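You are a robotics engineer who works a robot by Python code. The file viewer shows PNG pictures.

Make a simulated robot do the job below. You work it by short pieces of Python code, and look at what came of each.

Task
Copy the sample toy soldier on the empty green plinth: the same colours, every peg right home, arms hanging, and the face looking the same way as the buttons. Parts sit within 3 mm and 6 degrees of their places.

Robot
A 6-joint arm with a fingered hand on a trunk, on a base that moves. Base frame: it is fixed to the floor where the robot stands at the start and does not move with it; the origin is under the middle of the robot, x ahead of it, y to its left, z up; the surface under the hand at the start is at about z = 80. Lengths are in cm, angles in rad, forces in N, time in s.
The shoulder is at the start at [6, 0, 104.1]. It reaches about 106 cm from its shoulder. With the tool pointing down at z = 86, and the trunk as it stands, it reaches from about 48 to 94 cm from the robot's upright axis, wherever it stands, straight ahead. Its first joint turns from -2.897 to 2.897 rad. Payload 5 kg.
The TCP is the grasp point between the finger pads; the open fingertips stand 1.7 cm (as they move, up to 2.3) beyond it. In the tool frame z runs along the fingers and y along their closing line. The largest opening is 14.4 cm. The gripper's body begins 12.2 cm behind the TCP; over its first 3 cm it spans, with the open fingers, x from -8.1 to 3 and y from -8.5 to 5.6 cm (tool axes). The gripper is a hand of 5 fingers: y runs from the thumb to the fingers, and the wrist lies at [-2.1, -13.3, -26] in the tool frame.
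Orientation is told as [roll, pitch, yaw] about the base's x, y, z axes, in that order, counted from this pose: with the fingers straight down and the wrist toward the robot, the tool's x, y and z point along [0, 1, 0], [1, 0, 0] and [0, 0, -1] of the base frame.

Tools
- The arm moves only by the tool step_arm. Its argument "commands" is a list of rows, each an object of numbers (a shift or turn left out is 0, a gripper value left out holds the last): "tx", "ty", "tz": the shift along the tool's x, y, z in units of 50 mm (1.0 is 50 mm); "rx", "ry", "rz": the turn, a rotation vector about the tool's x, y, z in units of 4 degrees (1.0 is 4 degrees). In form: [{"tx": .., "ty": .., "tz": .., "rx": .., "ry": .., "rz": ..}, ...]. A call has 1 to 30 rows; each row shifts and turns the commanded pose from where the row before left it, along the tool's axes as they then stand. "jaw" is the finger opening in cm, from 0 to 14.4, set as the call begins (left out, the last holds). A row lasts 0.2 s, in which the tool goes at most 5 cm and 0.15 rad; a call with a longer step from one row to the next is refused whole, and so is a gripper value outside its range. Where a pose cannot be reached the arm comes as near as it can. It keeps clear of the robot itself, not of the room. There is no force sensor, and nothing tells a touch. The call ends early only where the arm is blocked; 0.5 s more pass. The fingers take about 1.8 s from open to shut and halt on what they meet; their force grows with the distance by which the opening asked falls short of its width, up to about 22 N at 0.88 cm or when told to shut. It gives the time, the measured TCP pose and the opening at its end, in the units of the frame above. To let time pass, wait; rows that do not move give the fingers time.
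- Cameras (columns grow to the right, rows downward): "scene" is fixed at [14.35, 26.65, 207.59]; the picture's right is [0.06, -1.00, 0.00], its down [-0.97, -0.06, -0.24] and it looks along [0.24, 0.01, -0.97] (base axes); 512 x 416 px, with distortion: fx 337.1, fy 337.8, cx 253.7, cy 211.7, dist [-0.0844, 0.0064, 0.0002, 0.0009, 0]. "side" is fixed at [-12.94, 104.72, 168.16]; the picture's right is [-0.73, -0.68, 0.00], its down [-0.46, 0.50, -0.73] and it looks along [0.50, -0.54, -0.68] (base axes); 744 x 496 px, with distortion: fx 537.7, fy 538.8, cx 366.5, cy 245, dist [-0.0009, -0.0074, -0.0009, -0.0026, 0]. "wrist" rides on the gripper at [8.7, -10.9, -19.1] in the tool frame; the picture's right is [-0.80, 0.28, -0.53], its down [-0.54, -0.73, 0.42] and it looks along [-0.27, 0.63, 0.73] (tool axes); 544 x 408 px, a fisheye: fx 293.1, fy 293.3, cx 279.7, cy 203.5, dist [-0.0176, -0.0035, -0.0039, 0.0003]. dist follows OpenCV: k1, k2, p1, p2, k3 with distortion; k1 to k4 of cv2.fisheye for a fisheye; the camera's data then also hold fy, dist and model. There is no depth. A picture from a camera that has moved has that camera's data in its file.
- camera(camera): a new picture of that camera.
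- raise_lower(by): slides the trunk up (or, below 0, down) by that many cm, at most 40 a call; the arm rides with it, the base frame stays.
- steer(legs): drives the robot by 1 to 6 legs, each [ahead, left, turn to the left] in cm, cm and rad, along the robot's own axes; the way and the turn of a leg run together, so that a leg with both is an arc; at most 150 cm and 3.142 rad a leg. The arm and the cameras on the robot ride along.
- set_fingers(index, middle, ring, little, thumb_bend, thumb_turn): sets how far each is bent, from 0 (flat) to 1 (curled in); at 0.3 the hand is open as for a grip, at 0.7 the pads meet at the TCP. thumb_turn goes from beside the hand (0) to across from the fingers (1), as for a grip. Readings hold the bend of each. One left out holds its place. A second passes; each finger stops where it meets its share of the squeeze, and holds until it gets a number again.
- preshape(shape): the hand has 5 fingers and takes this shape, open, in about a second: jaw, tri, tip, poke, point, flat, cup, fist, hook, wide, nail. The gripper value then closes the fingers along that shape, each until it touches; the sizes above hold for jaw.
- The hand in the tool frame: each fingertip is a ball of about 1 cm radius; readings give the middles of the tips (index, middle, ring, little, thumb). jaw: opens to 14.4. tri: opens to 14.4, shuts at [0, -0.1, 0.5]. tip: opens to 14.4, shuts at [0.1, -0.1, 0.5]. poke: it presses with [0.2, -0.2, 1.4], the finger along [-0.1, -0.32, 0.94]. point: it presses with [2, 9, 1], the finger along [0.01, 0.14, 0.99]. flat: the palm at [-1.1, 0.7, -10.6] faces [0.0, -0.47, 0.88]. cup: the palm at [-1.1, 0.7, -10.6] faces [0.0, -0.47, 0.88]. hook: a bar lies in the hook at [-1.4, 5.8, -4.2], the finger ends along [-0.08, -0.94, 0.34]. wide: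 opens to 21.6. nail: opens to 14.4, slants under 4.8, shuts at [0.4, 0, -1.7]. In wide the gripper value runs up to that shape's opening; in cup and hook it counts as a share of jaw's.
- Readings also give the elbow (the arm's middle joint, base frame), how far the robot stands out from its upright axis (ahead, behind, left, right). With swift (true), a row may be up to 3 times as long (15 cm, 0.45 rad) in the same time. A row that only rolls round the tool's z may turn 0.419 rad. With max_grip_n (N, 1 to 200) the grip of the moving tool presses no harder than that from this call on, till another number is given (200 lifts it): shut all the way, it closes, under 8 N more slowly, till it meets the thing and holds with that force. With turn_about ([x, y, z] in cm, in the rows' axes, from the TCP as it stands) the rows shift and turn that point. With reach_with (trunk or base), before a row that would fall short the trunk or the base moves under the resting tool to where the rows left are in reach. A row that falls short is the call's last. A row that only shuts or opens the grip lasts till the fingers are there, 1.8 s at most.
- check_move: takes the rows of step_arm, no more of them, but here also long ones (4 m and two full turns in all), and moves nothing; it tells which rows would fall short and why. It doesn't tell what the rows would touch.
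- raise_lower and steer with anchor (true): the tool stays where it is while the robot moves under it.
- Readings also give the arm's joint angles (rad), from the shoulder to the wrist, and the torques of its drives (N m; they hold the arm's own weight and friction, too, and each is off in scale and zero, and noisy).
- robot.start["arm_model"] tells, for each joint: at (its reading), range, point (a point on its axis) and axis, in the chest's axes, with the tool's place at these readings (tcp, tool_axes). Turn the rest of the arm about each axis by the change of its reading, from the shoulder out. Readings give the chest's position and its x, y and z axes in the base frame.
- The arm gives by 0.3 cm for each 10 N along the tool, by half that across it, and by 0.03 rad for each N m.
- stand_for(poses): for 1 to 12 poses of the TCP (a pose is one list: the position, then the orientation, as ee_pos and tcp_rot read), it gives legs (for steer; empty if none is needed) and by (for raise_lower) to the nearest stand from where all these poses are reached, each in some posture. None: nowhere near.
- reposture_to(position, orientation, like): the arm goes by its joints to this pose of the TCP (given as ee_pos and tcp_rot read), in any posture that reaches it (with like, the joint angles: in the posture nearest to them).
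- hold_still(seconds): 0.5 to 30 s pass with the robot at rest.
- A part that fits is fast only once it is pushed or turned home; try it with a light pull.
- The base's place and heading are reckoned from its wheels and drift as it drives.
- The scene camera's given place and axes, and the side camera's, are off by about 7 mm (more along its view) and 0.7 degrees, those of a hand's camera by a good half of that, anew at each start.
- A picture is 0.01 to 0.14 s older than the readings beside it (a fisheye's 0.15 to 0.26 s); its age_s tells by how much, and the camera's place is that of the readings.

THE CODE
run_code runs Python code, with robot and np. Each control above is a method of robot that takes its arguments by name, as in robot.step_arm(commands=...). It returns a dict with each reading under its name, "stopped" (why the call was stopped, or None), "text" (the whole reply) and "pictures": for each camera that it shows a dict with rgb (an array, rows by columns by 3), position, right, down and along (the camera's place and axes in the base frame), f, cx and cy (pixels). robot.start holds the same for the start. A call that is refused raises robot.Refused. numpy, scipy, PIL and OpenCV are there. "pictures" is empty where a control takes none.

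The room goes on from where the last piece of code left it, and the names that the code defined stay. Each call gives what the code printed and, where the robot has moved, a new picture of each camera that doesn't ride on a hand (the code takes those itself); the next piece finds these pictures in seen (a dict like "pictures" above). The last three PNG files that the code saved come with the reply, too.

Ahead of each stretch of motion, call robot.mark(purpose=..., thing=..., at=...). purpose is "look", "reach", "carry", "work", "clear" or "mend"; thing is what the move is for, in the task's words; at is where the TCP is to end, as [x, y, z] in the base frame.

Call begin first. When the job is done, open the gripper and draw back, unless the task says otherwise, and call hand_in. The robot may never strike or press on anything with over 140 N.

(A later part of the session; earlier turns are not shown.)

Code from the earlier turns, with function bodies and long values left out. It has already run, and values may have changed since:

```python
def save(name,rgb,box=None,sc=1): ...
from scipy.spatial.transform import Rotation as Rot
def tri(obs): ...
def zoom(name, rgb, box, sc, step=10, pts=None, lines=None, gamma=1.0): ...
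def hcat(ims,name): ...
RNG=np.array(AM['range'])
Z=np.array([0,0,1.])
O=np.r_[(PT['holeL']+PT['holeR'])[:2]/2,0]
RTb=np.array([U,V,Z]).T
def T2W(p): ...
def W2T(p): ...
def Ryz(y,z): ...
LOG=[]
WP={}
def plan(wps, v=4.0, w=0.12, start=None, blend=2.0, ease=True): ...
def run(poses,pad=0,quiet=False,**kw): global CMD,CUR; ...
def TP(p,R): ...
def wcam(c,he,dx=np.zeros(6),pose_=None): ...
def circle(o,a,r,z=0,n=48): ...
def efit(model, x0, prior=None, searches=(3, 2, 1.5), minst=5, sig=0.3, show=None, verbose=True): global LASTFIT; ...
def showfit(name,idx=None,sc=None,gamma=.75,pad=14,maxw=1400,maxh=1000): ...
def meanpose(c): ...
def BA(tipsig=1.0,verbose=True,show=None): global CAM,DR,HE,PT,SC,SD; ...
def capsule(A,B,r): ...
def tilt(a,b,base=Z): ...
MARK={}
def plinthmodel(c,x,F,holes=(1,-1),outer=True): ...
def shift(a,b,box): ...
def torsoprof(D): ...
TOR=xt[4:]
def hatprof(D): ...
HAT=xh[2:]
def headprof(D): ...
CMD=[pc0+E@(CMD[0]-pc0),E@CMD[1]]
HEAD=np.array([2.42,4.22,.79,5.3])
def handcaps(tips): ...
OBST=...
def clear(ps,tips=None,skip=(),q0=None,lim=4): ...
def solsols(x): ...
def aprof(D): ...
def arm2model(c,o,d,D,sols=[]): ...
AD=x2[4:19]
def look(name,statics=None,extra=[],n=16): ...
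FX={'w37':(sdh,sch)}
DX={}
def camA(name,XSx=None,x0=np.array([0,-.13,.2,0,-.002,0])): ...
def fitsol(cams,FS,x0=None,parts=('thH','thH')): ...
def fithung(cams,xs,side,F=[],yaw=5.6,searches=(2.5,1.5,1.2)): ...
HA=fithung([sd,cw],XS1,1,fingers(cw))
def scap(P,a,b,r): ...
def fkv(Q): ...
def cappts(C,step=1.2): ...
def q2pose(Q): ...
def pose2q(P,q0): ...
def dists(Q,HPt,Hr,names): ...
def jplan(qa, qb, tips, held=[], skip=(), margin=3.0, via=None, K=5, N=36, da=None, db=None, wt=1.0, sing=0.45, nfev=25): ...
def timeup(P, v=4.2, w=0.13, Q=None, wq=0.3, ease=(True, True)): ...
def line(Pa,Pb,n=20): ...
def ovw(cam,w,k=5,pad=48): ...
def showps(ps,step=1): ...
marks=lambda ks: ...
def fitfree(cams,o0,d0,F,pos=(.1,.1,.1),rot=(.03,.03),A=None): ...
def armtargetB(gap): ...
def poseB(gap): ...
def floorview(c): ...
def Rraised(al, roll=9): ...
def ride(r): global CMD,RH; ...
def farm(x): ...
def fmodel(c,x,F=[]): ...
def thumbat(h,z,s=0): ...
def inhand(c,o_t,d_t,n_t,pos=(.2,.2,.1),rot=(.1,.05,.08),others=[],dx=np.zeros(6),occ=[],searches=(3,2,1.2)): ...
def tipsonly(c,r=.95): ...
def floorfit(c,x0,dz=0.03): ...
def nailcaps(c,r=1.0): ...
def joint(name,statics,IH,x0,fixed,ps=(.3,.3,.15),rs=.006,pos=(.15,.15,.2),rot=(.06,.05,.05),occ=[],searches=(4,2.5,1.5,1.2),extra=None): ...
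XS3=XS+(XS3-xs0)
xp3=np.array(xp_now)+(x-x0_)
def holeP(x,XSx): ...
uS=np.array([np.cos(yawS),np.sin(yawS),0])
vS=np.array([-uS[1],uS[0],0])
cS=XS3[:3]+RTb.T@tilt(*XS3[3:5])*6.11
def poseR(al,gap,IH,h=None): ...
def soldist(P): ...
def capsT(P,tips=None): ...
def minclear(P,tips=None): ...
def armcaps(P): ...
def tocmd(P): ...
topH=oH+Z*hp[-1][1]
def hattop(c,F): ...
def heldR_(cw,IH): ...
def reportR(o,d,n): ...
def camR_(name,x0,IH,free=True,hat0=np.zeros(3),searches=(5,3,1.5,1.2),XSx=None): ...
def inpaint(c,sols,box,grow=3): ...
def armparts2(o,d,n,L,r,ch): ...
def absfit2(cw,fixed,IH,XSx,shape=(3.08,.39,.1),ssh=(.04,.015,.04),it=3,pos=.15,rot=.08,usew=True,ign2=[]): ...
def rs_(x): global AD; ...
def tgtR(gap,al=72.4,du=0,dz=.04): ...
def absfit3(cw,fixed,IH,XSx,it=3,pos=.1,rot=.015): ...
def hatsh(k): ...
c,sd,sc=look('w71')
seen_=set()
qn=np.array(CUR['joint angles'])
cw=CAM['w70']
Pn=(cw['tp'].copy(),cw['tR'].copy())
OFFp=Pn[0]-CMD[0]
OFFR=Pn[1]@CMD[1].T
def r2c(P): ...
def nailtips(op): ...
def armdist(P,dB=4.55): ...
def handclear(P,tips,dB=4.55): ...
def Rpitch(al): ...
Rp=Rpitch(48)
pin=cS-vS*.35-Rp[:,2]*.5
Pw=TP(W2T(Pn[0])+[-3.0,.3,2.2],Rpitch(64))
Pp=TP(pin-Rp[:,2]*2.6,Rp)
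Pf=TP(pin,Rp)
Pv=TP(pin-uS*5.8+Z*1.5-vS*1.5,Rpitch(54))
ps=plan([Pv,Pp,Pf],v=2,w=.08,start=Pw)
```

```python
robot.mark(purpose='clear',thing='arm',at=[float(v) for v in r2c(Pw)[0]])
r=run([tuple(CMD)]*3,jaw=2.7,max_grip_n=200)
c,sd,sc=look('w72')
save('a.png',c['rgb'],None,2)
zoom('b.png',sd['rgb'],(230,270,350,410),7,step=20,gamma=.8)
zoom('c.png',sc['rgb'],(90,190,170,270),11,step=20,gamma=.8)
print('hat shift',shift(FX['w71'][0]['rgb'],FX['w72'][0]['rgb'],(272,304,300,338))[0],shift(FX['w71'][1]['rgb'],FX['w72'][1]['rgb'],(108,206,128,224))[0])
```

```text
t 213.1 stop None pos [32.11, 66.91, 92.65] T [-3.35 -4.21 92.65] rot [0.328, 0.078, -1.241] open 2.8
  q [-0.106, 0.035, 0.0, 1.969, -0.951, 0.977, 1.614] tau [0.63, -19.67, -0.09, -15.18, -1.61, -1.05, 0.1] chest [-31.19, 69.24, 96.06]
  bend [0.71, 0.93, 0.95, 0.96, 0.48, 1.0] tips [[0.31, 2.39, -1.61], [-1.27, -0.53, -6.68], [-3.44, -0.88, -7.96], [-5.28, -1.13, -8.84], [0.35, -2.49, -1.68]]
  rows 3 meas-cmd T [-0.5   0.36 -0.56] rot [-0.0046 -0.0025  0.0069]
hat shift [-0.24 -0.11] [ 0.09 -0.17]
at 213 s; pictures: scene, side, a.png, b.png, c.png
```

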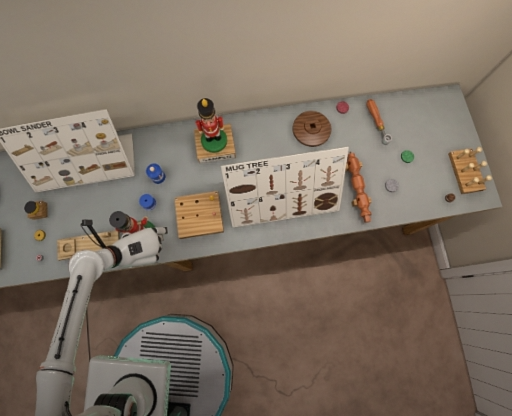

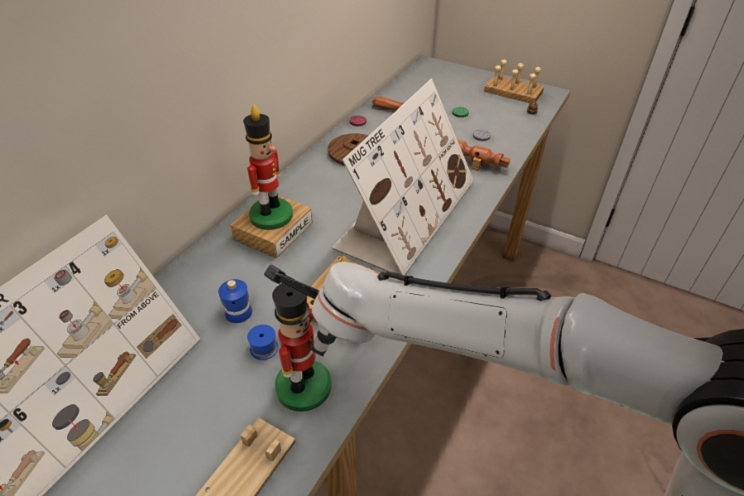

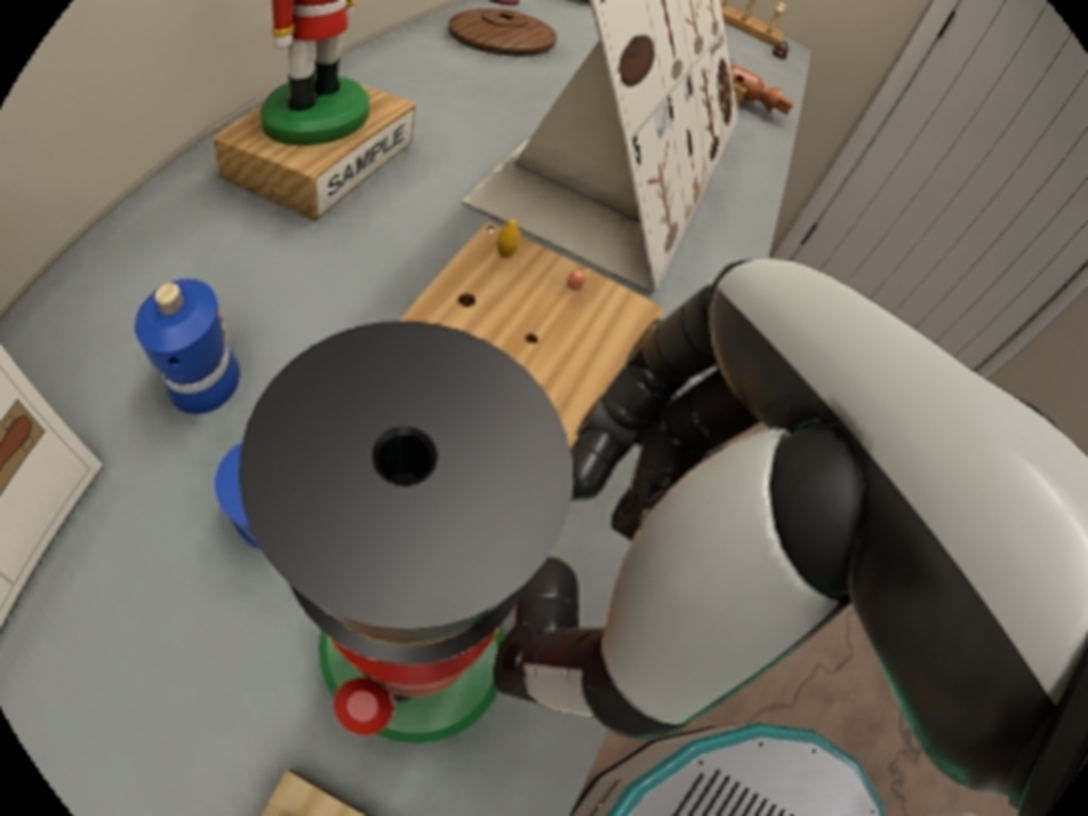

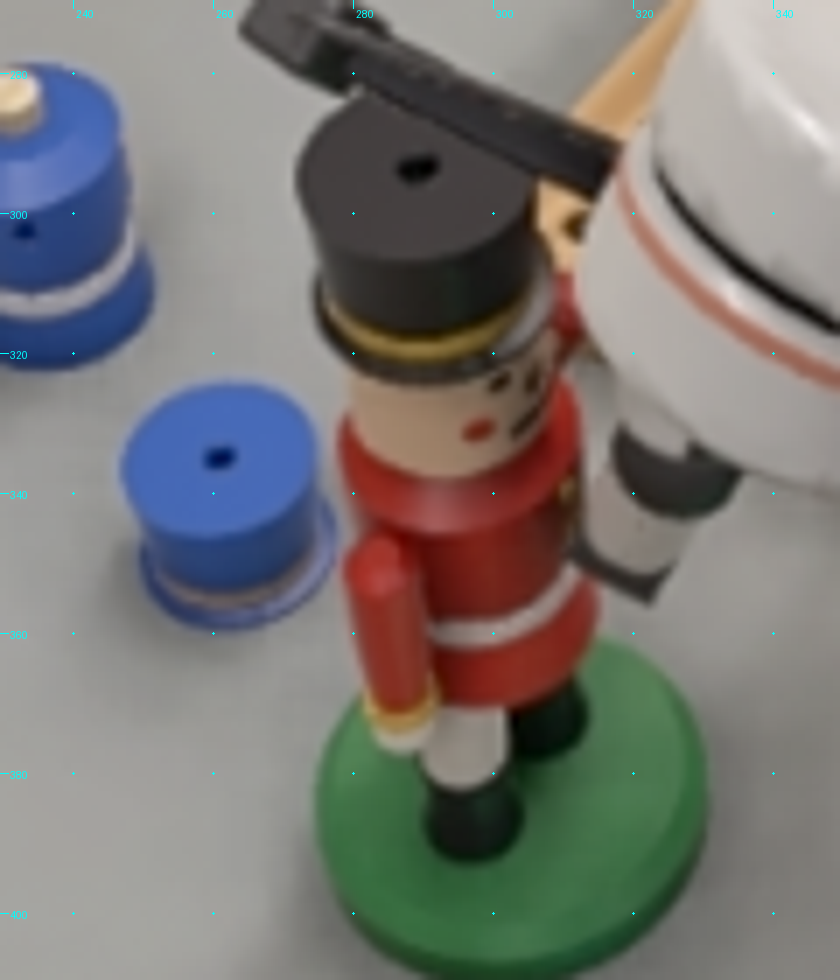

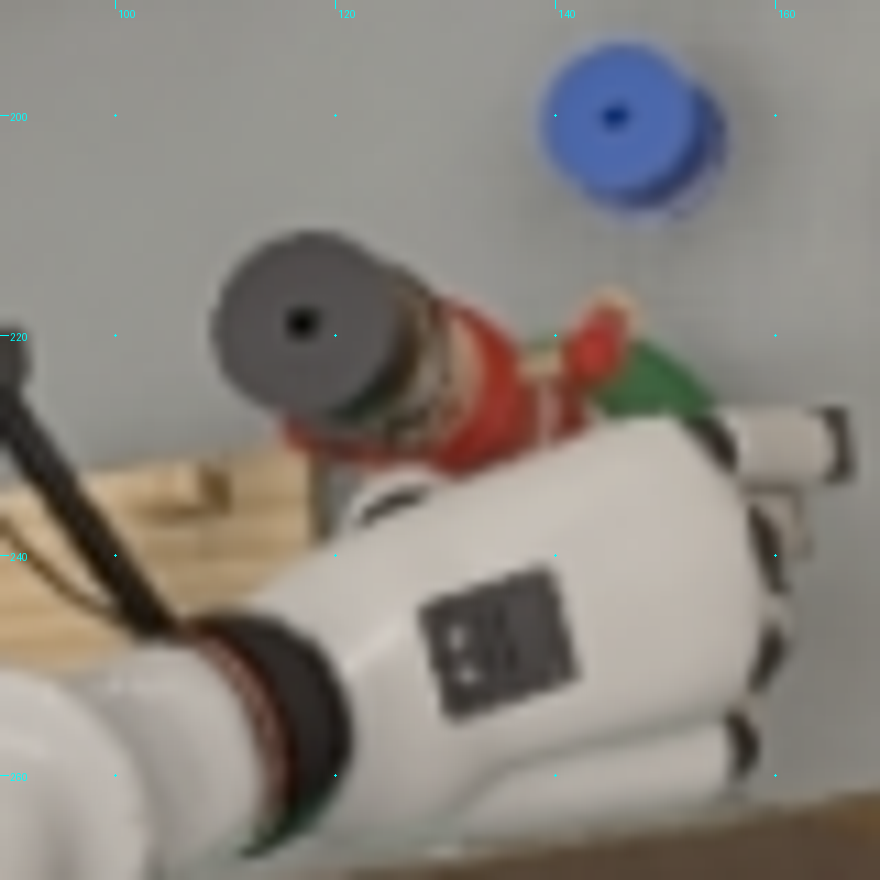

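```python
Pw=TP(W2T(Pn[0])+[-2.0,.2,1.3],Rpitch(66))
r=run(plan([r2c(Pw)],v=1.3,w=.06,ease=False),quiet=True,jaw=2.7)
Pv=TP(pin-uS*5.4+Z*1.5-vS*1.5,Rpitch(55));Pp=TP(pin-Rp[:,2]*3.0,Rp)
ps=plan([Pv,Pp],v=1.6,w=.07,start=Pw)
for i,P in enumerate(ps):
    print(i,W2T(P[0]).round(1),[handclear(P,nailtips(op))[0] for op in(2.7,4.8,8,12)],handclear(P,nailtips(min(12,2.7+1.6*i)))[2])
robot.mark(purpose='reach',thing='arms',at=[float(v) for v in r2c(Pf)[0]])
r=run([r2c(P) for P in ps],jaw=12)
c,sd,sc=look('w73')
save('a.png',c['rgb'],None,2)
zoom('b.png',sd['rgb'],(230,270,350,410),7,step=20,gamma=.8)
zoom('c.png',sc['rgb'],(90,190,170,270),11,step=20,gamma=.8)
```

```text
rows 3 meas-cmd T [-0.53  0.39 -0.61] rot [-0.0025 -0.0063  0.0074]
0 [-5.4 -4.3 94.5] [np.float64(2.36), np.float64(1.54), np.float64(1.62), np.float64(2.32)] [6.17 4.43]
1 [-5.5 -3.5 95.6] [np.float64(2.5), np.float64(1.49), np.float64(1.78), np.float64(2.68)] [4.87 3.98]
2 [-5.4 -2.8 96.6] [np.float64(2.7), np.float64(1.4), np.float64(1.88), np.float64(2.97)] [3.82 3.65]
3 [-5.  -2.1 97.3] [np.float64(2.37), np.float64(1.14), np.float64(1.84), np.float64(3.13)] [2.99 3.29]
4 [-4.1 -1.4 97.8] [np.float64(1.68), np.float64(0.76), np.float64(1.64), np.float64(3.13)] [2.25 2.74]
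5 [-3.  -0.7 98.1] [np.float64(0.82), np.float64(0.46), np.float64(1.47), np.float64(3.13)] [1.82 2.13]
6 [-2.5 -0.4 98.2] [np.float64(0.45), np.float64(0.26), np.float64(1.5), np.float64(3.19)] [2.08 2.11]
t 216.3 stop None pos [32.04, 71.54, 98.1] T [-2.4   0.33 98.1 ] rot [0.734, -0.001, -1.233] open 12.23
  q [-0.23, -0.173, 0.0, 2.227, -1.34, 0.75, 2.342] tau [1.05, -15.58, -0.03, -15.39, -1.69, -0.68, 0.04] chest [-31.22, 69.25, 96.06]
  bend [0.36, 0.93, 0.95, 0.96, 0.36, 0.98] tips [[-0.01, 6.94, 0.64], [-1.27, -0.53, -6.68], [-3.53, -0.96, -7.87], [-5.19, -1.2, -8.72], [0.04, -7.08, 0.48]]
  rows 7 meas-cmd T [-0.48  0.45 -0.63] rot [-0.0003  0.0002  0.0004]
at 216 s; pictures: scene, side, a.png, b.png, c.png
```

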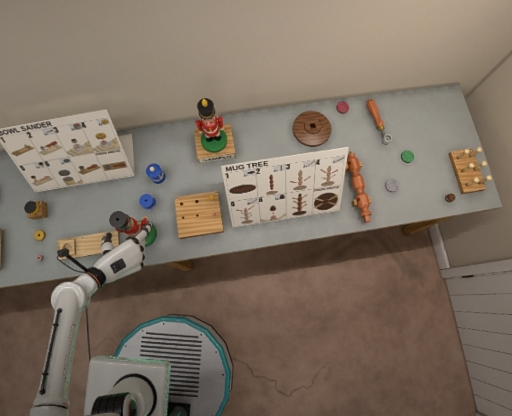

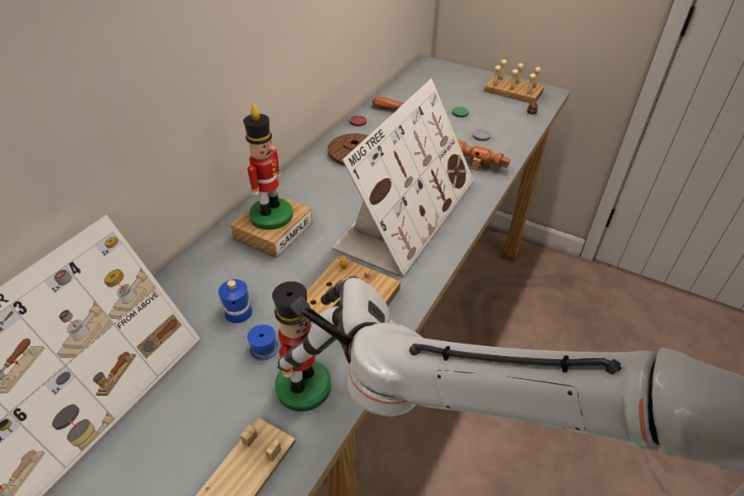

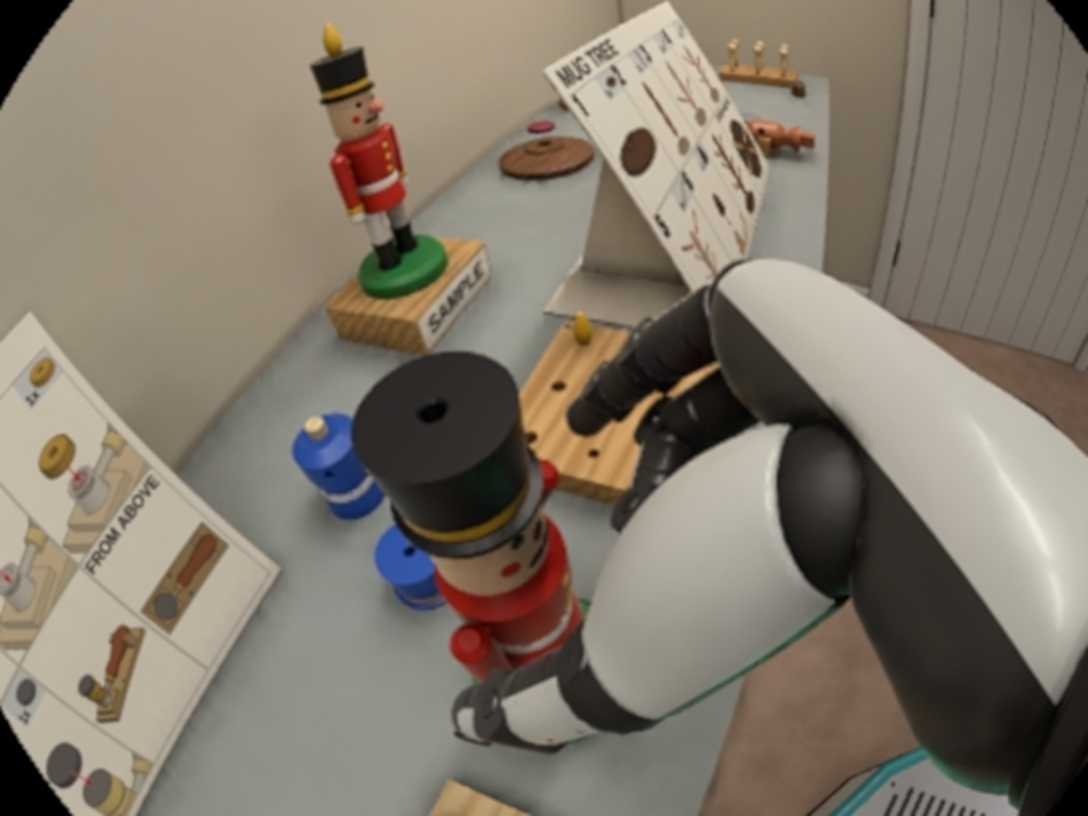

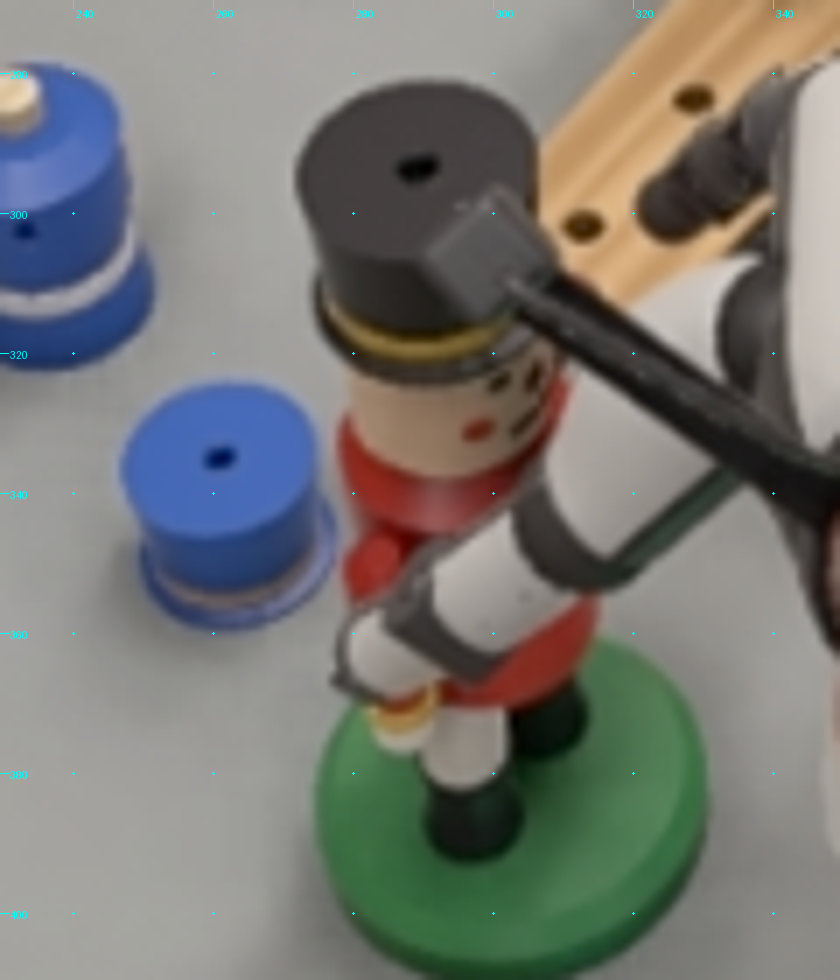

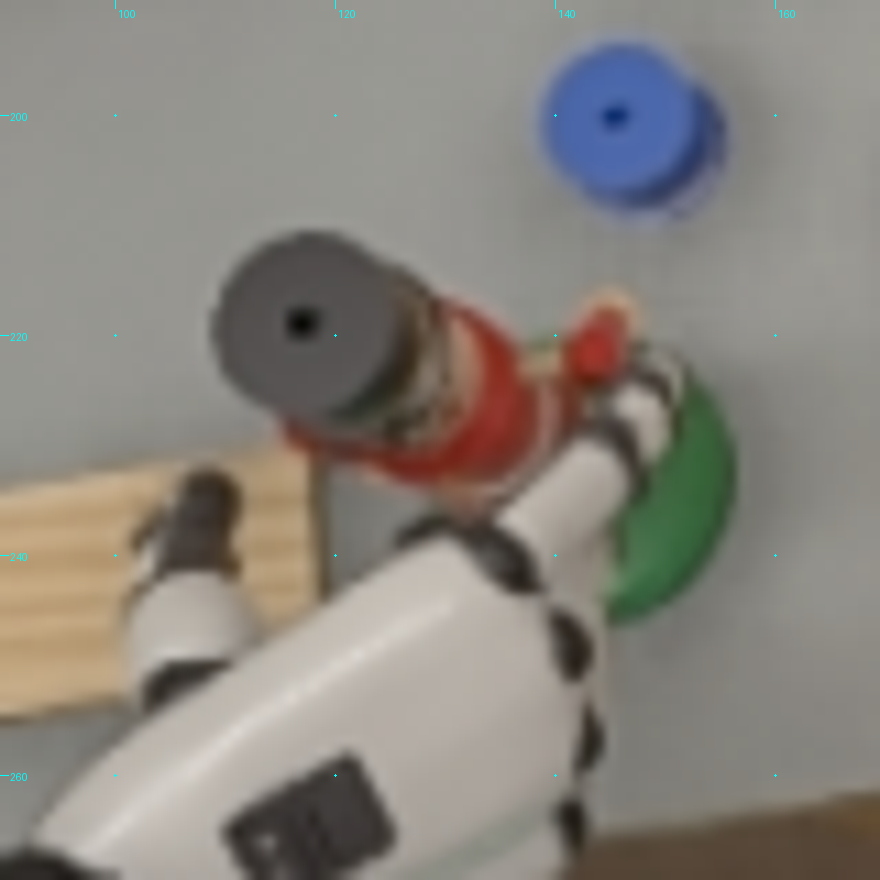

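```python
print(list(MARK))
def occl(c,r=1.15): return [capsule(c['tp']+c['tR']@a,c['tp']+c['tR']@b,rr*r) for a,b,rr in handcaps(c['tips'])[:-4]]
def camS(name,x0,XSx=None,ks=('rh1','rh2','bluepeg','bluehat'),extra=lambda cw:[],searches=(5,3,1.5,1.2),free=True,pl=True):
    c0=WP[name];meanpose(c0);XSx=XS3 if XSx is None else XSx
    def m(x):
        cw=wcam(c0,HE,x[:6]);F=occl(cw)+extra(cw);t=topH+RTb@np.r_[x[6:8],0];H=[(t-Z*4.2,Z,[(2.85,0),(2.85,4.15)])]
        L=[marks(ks)(cw,F+H+solsols(XSx)),(cw,*circle(t,Z,2.67,n=90),F)]
        if pl: L.append(plinthmodel(cw,xp3,F+H+solsols(XSx),holes=()))
        return L
    X0=np.r_[x0,0,0];sp=np.r_[.2,.2,.15,[.004]*3,[.02,.02] if free else [.2,.2]]
    x,s=efit(m,X0,prior=lambda x:(x-X0)/sp*2,searches=searches,minst=3);CAM[name]=cw=wcam(c0,HE,x[:6]);DX[name]=x[:6]
    print(name,'TCP T',W2T(cw['tp']).round(3),'-cmd',(RTb.T@(cw['tp']-c0['cmd'][0])).round(2),'hat',x[6:].round(3));return cw
cw=camS('w73',DX['w70']);showfit('a.png')
sd,sc=FX['w73'];F=occl(cw)
xs,sh=fitsol([cw,sd,sc],F,XS3,parts=('thH','thH','thH'));showfit('b.png')
HB=fithung([sc,FX['w72'][1]],xs,-1,F,yaw=7,searches=(4,2.5,1.5,1.2));showfit('c.png',sc=20)
```

```text
['bluehat', 'blackhat', 'plinth', 'holeL', 'holeR', 'bluepeg', 'redpeg', 'rh1', 'rh2', 'ah1', 'ah2']
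n 209 med|r| px 0.16 x [ 0.242 -0.745 -0.063 -0.     0.004 -0.006 -0.005  0.176] sd [0.027 0.063 0.028 0.003 0.001 0.002 0.022 0.086]
w73 TCP T [-2.294 -0.441 98.092] -cmd [-0.37 -0.32 -0.64] hat [-0.005  0.176]
soldier [-0.089  0.362 89.477  0.001 -0.006  0.024 -0.153  0.1    0.034] shoulder centre [-0.122  0.357 95.607] sd [0.03  0.026 0.019 0.003 0.003]
side -1 axis dist 3.87 du -0.16 dz -0.02 swing -9.9 splay -8.8 sd [0.04  0.067 0.04  0.065 0.031]
at 216 s; pictures: a.png, b.png, c.png
```

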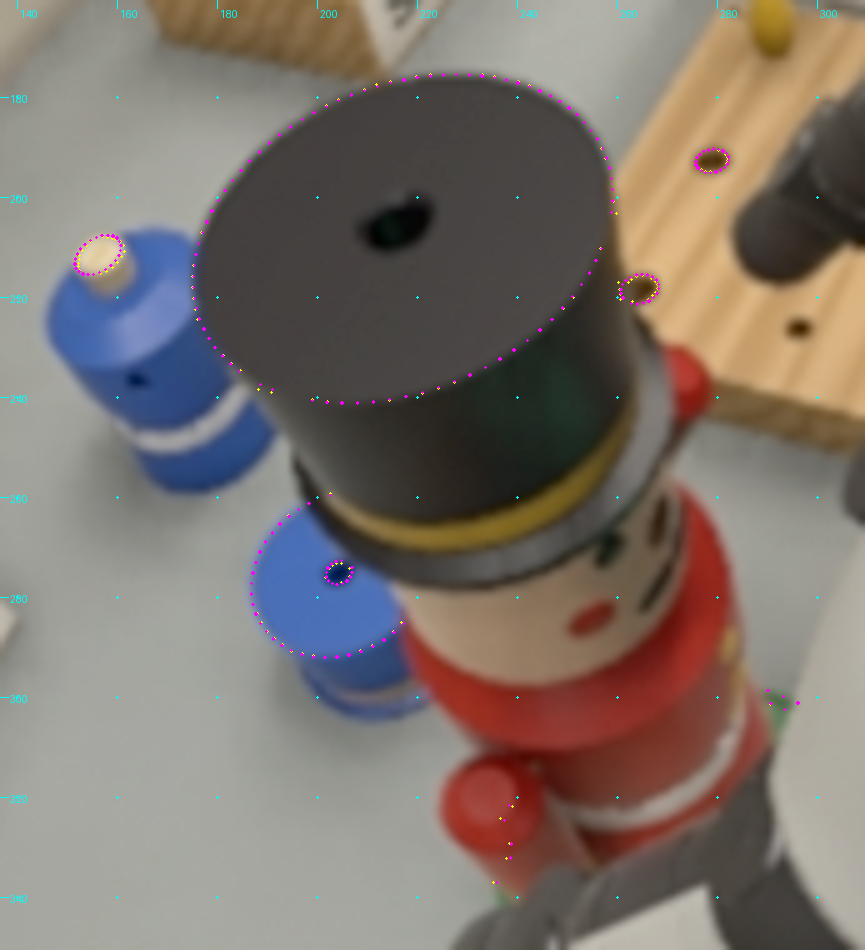

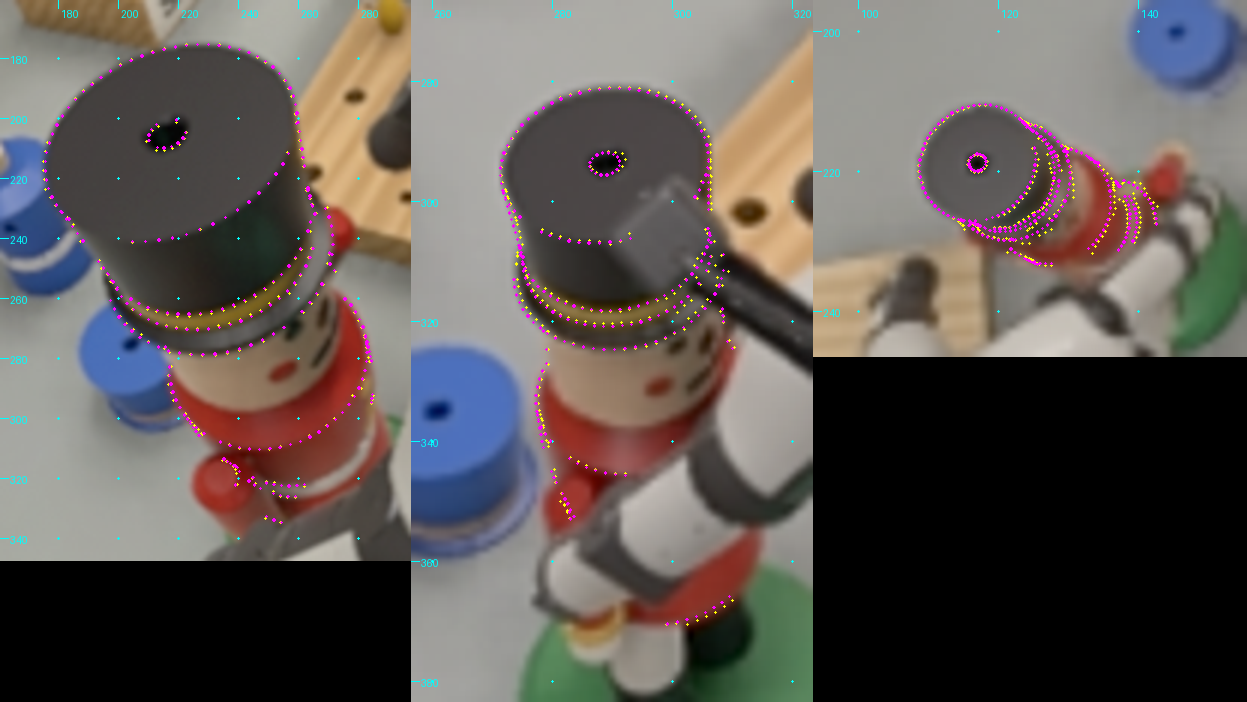

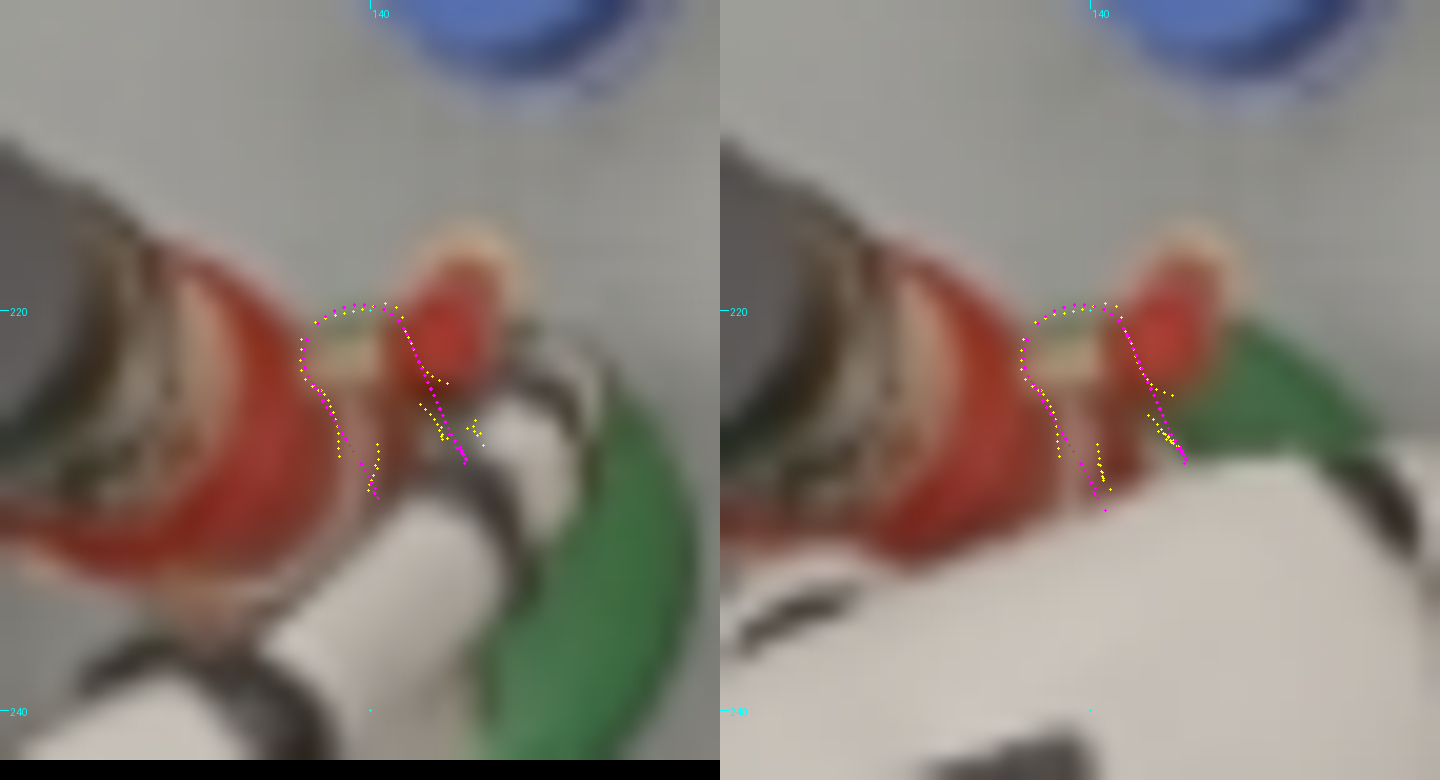

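```python
def armpose(x,xs,side,yaw=7):
    a=tilt(*xs[3:5]);cen=T2W(xs[:3])+a*6.13;e=RTb@np.array([-np.sin(np.radians(yaw)),np.cos(np.radians(yaw)),0])*side;f=RTb@uS
    d=-a+x[3]*f+x[4]*e;return cen+e*x[0]+f*x[1]+a*x[2],d/np.linalg.norm(d)
def fithung2(cams,xs,side,x0,Fs,sp=(.5,.2,.1,.2,.1),searches=(2.5,1.5,1.2),yaw=7):
    SS=solsols(xs);x0=np.array(x0,float)
    x,s=efit(lambda x:[arm2model(k,*armpose(x,xs,side,yaw),AD,F+SS) for k,F in zip(cams,Fs)],x0,prior=lambda x:(x-x0)/np.array(sp),searches=searches,minst=4,verbose=False)
    print('side',side,'axis dist %.2f du %.2f dz %.2f swing(back+) %.1f splay(out+) %.1f'%(x[0],x[1],x[2],np.degrees(np.arctan(x[3])),np.degrees(np.arctan(x[4]))),'sd',s.round(3));return x
P,res=tri([(sc,(143.5,221.5)),(cw,(272.5,237))]);print('top',W2T(P),res,(W2T(P)-sh)@vS,(W2T(P)-sh)@uS)
sd72,sc72=FX['w72']
xB=fithung2([sc,sc72,cw,sd72],xs,-1,[5.3,0,-.1,.35,-.12],[F,[],F,occl(wcam(WP['w72'],HE,DX['w70']),1.0)]);showfit('c.png',sc=12)
ims=[zoom(None,sc72['rgb'],(128,208,156,234),20,step=4,gamma=.8),zoom(None,sd72['rgb'],(300,304,326,330),20,step=4,gamma=.8)];hcat(ims,'a.png')
zoom('b.png',cw['rgb'],(255,220,290,255),20,step=5,gamma=.7)
```

```text
top [ 0.20339391 -4.94428149 95.68449534] [ 0.21216478  0.60143914 -0.17313698 -0.04813308] -5.301015891721689 -0.32266428865480556
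side -1 axis dist 5.24 du 0.15 dz -0.38 swing(back+) 19.9 splay(out+) -9.8 sd [0.051 0.033 0.076 0.007 0.016]
at 216 s; pictures: c.png, a.png, b.png
```

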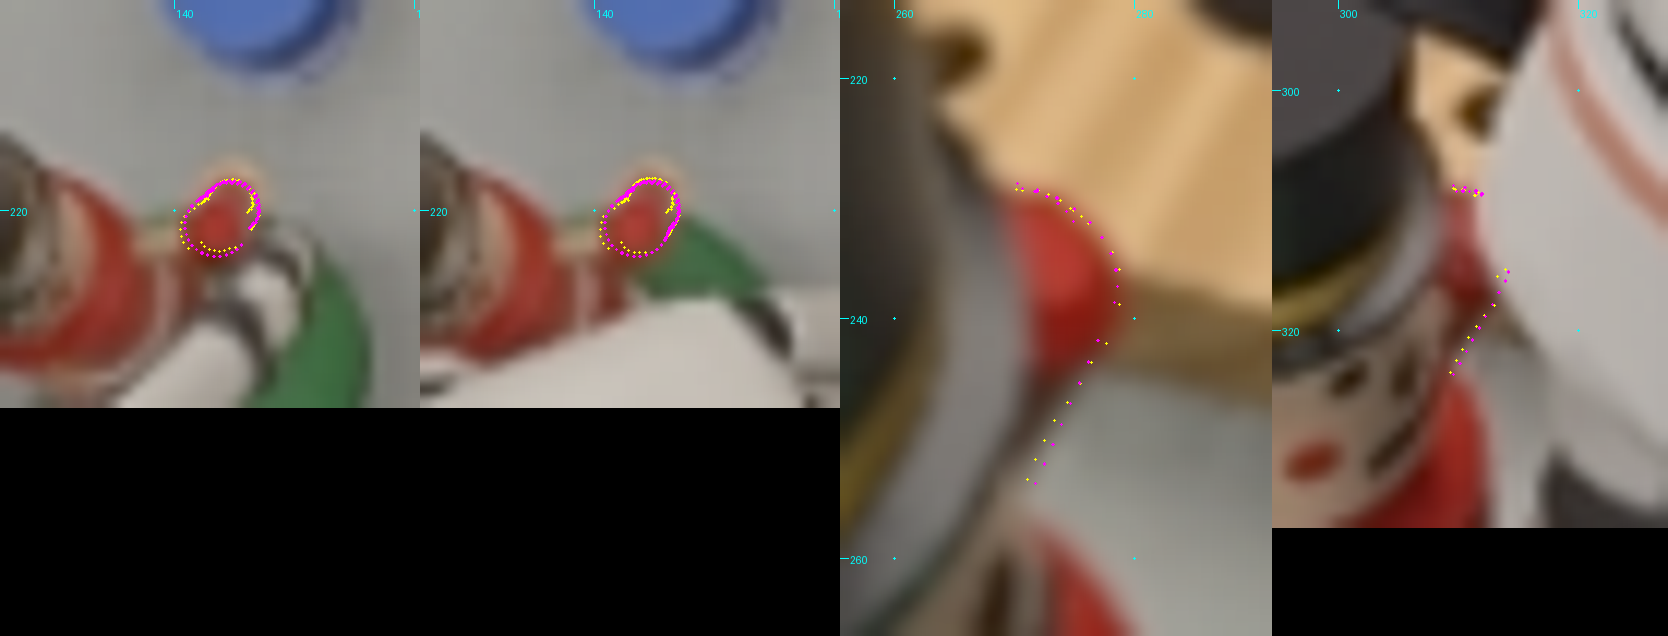

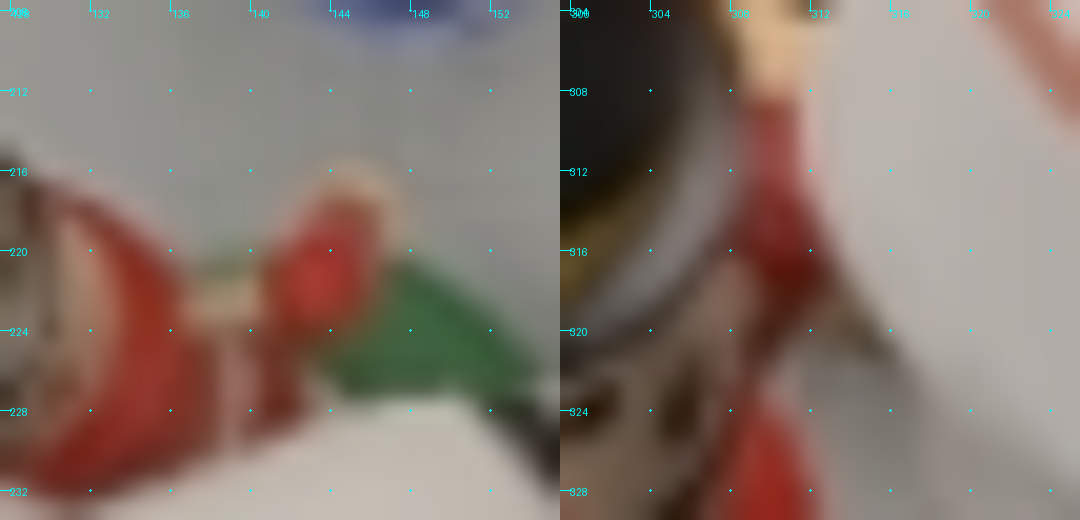

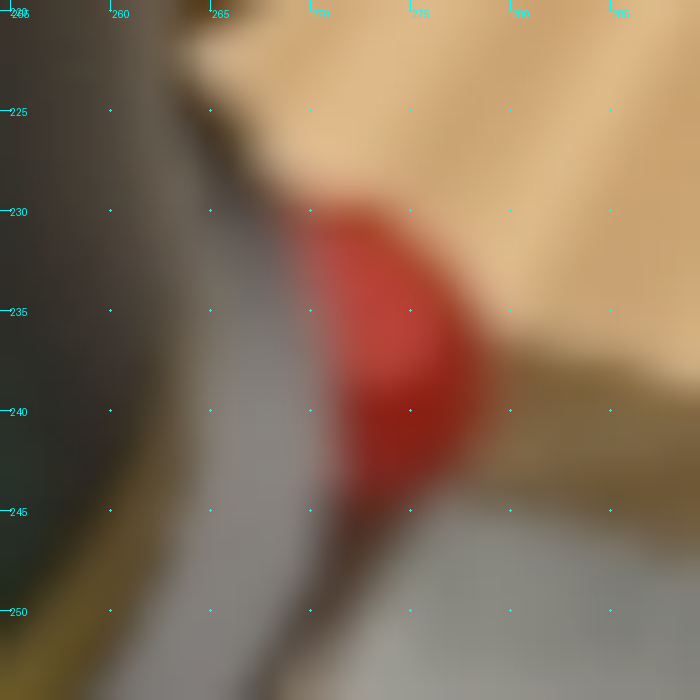

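```python
xA=fithung2([cw,sd,sd72],xs,1,[3.87,0,0,.04,0],[F,F,[]],sp=(.3,.1,.02,.1,.015))
oB,dB=armpose(xB,xs,-1);oA,dA=armpose(xA,xs,1);oB=W2T(oB);oA=W2T(oA);dB=RTb.T@dB;dA=RTb.T@dA
nB=oB-(sh-vS*2.45);nB-=dB*(nB@dB);nB/=np.linalg.norm(nB);print('nB',nB.round(2),'oB',oB.round(2),'oA',oA.round(2))
IB=oB-dB*.35+nB*1.88;TA=oA+Z*.1+vS*1.87;print('index',IB.round(2),'thumb',TA.round(2),'dist',np.linalg.norm(IB-TA))
def pinchpose(I,Tm,al=48,tips=((0,0,.62),(0,0,.45))):
    y=(I-Tm)/np.linalg.norm(I-Tm);a=np.radians(al);z=np.cos(a)*uS-np.sin(a)*Z;z-=y*(z@y);R=Ryz(y,z)
    ti,tt=np.array(tips,float);L=np.linalg.norm(I-Tm);ti[1]=L/2-.07;tt[1]=-L/2-.07
    yt=(ti-tt)/np.linalg.norm(ti-tt);R=R@Rot.align_vectors([[0,1,0]],[yt])[0].as_matrix()
    return TP((I+Tm)/2-R@(ti+tt)/2,R)
def setoff(cw):
    global OFFp,OFFR
    OFFp=cw['tp']-cw['cmd'][0];OFFR=cw['tR']@cw['cmd'][1].T;print('real-cmd',(RTb.T@OFFp).round(2),(RTb.T@Rot.from_matrix(OFFR).as_rotvec()).round(4))
setoff(cw)
P1=pinchpose(IB,TA);print(W2T(P1[0]).round(2),(RTb.T@P1[1]).round(3))
for P in line((cw['tp'],cw['tR']),P1,5): print(handclear(P,nailtips(12.5),5.3))
robot.mark(purpose='reach',thing='arms',at=[float(v) for v in r2c(P1)[0]])
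r=run(plan([r2c(P1)],v=1.0,w=.05),pad=1,jaw=12.8)
c,sd,sc=look('w74');cw=camS('w74',DX['w73'])
save('a.png',c['rgb'],(120,130,400,400),4)
zoom('b.png',sd['rgb'],(230,270,350,410),7,step=20,gamma=.8)
zoom('c.png',sc['rgb'],(90,190,170,270),11,step=20,gamma=.8)
```

```text
side 1 axis dist 3.86 du -0.08 dz 0.01 swing(back+) 0.8 splay(out+) -0.9 sd [0.029 0.033 0.043 0.006 0.006]
nB [ 0.18 -0.97 -0.15] oB [ 0.66 -4.83 95.23] oA [-0.68  4.17 95.62]
index [ 0.88 -6.73 95.27] thumb [-0.9   6.03 95.72] dist 12.88661763272808
real-cmd [-0.37 -0.32 -0.64] [-0.0005  0.0028 -0.0048]
[-0.35 -0.47 95.89] [[ 0.739  0.13   0.661]
 [ 0.08  -0.991  0.105]
 [ 0.669 -0.025 -0.743]]
(np.float64(3.07), array([-1.2,  1.3, -5.4]), array([2.04, 1.71]))
(np.float64(2.73), array([-1.2,  0.8, -5.6]), array([1.57, 1.22]))
(np.float64(2.47), array([-1.3,  0.3, -5.8]), array([1.19, 0.88]))
(np.float64(2.09), array([-1.2,  0.8, -5.6]), array([0.91, 0.74]))
(np.float64(1.66), array([-1.2,  0.8, -5.6]), array([0.78, 0.8 ]))
t 217.4 stop None pos [33.87, 71.85, 95.93] T [-0.55  0.23 95.93] rot [0.739, 0.025, -1.216] open 12.97
  q [-0.206, -0.101, 0.0, 2.204, -1.356, 0.674, 2.41] tau [0.23, -17.32, 0.07, -15.18, -1.69, -0.35, 0.06] chest [-31.21, 69.25, 96.06]
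  bend [0.34, 0.93, 0.95, 0.96, 0.34, 0.98] tips [[0.01, 7.38, 0.6], [-1.27, -0.53, -6.68], [-3.53, -0.96, -7.87], [-5.19, -1.2, -8.72], [0.16, -7.63, 0.52]]
  rows 5 meas-cmd T [-0.57  0.39 -0.6 ] rot [ 0.0005 -0.0028 -0.0005]
n 203 med|r| px 0.18 x [ 0.322 -0.711  0.025 -0.004  0.004 -0.005 -0.005  0.286] sd [0.024 0.058 0.022 0.002 0.001 0.002 0.023 0.085]
w74 TCP T [-0.357 -0.467 95.996] -cmd [-0.38 -0.31 -0.53] hat [-0.005  0.286]
at 217 s; pictures: scene, side, a.png, b.png, c.png
```

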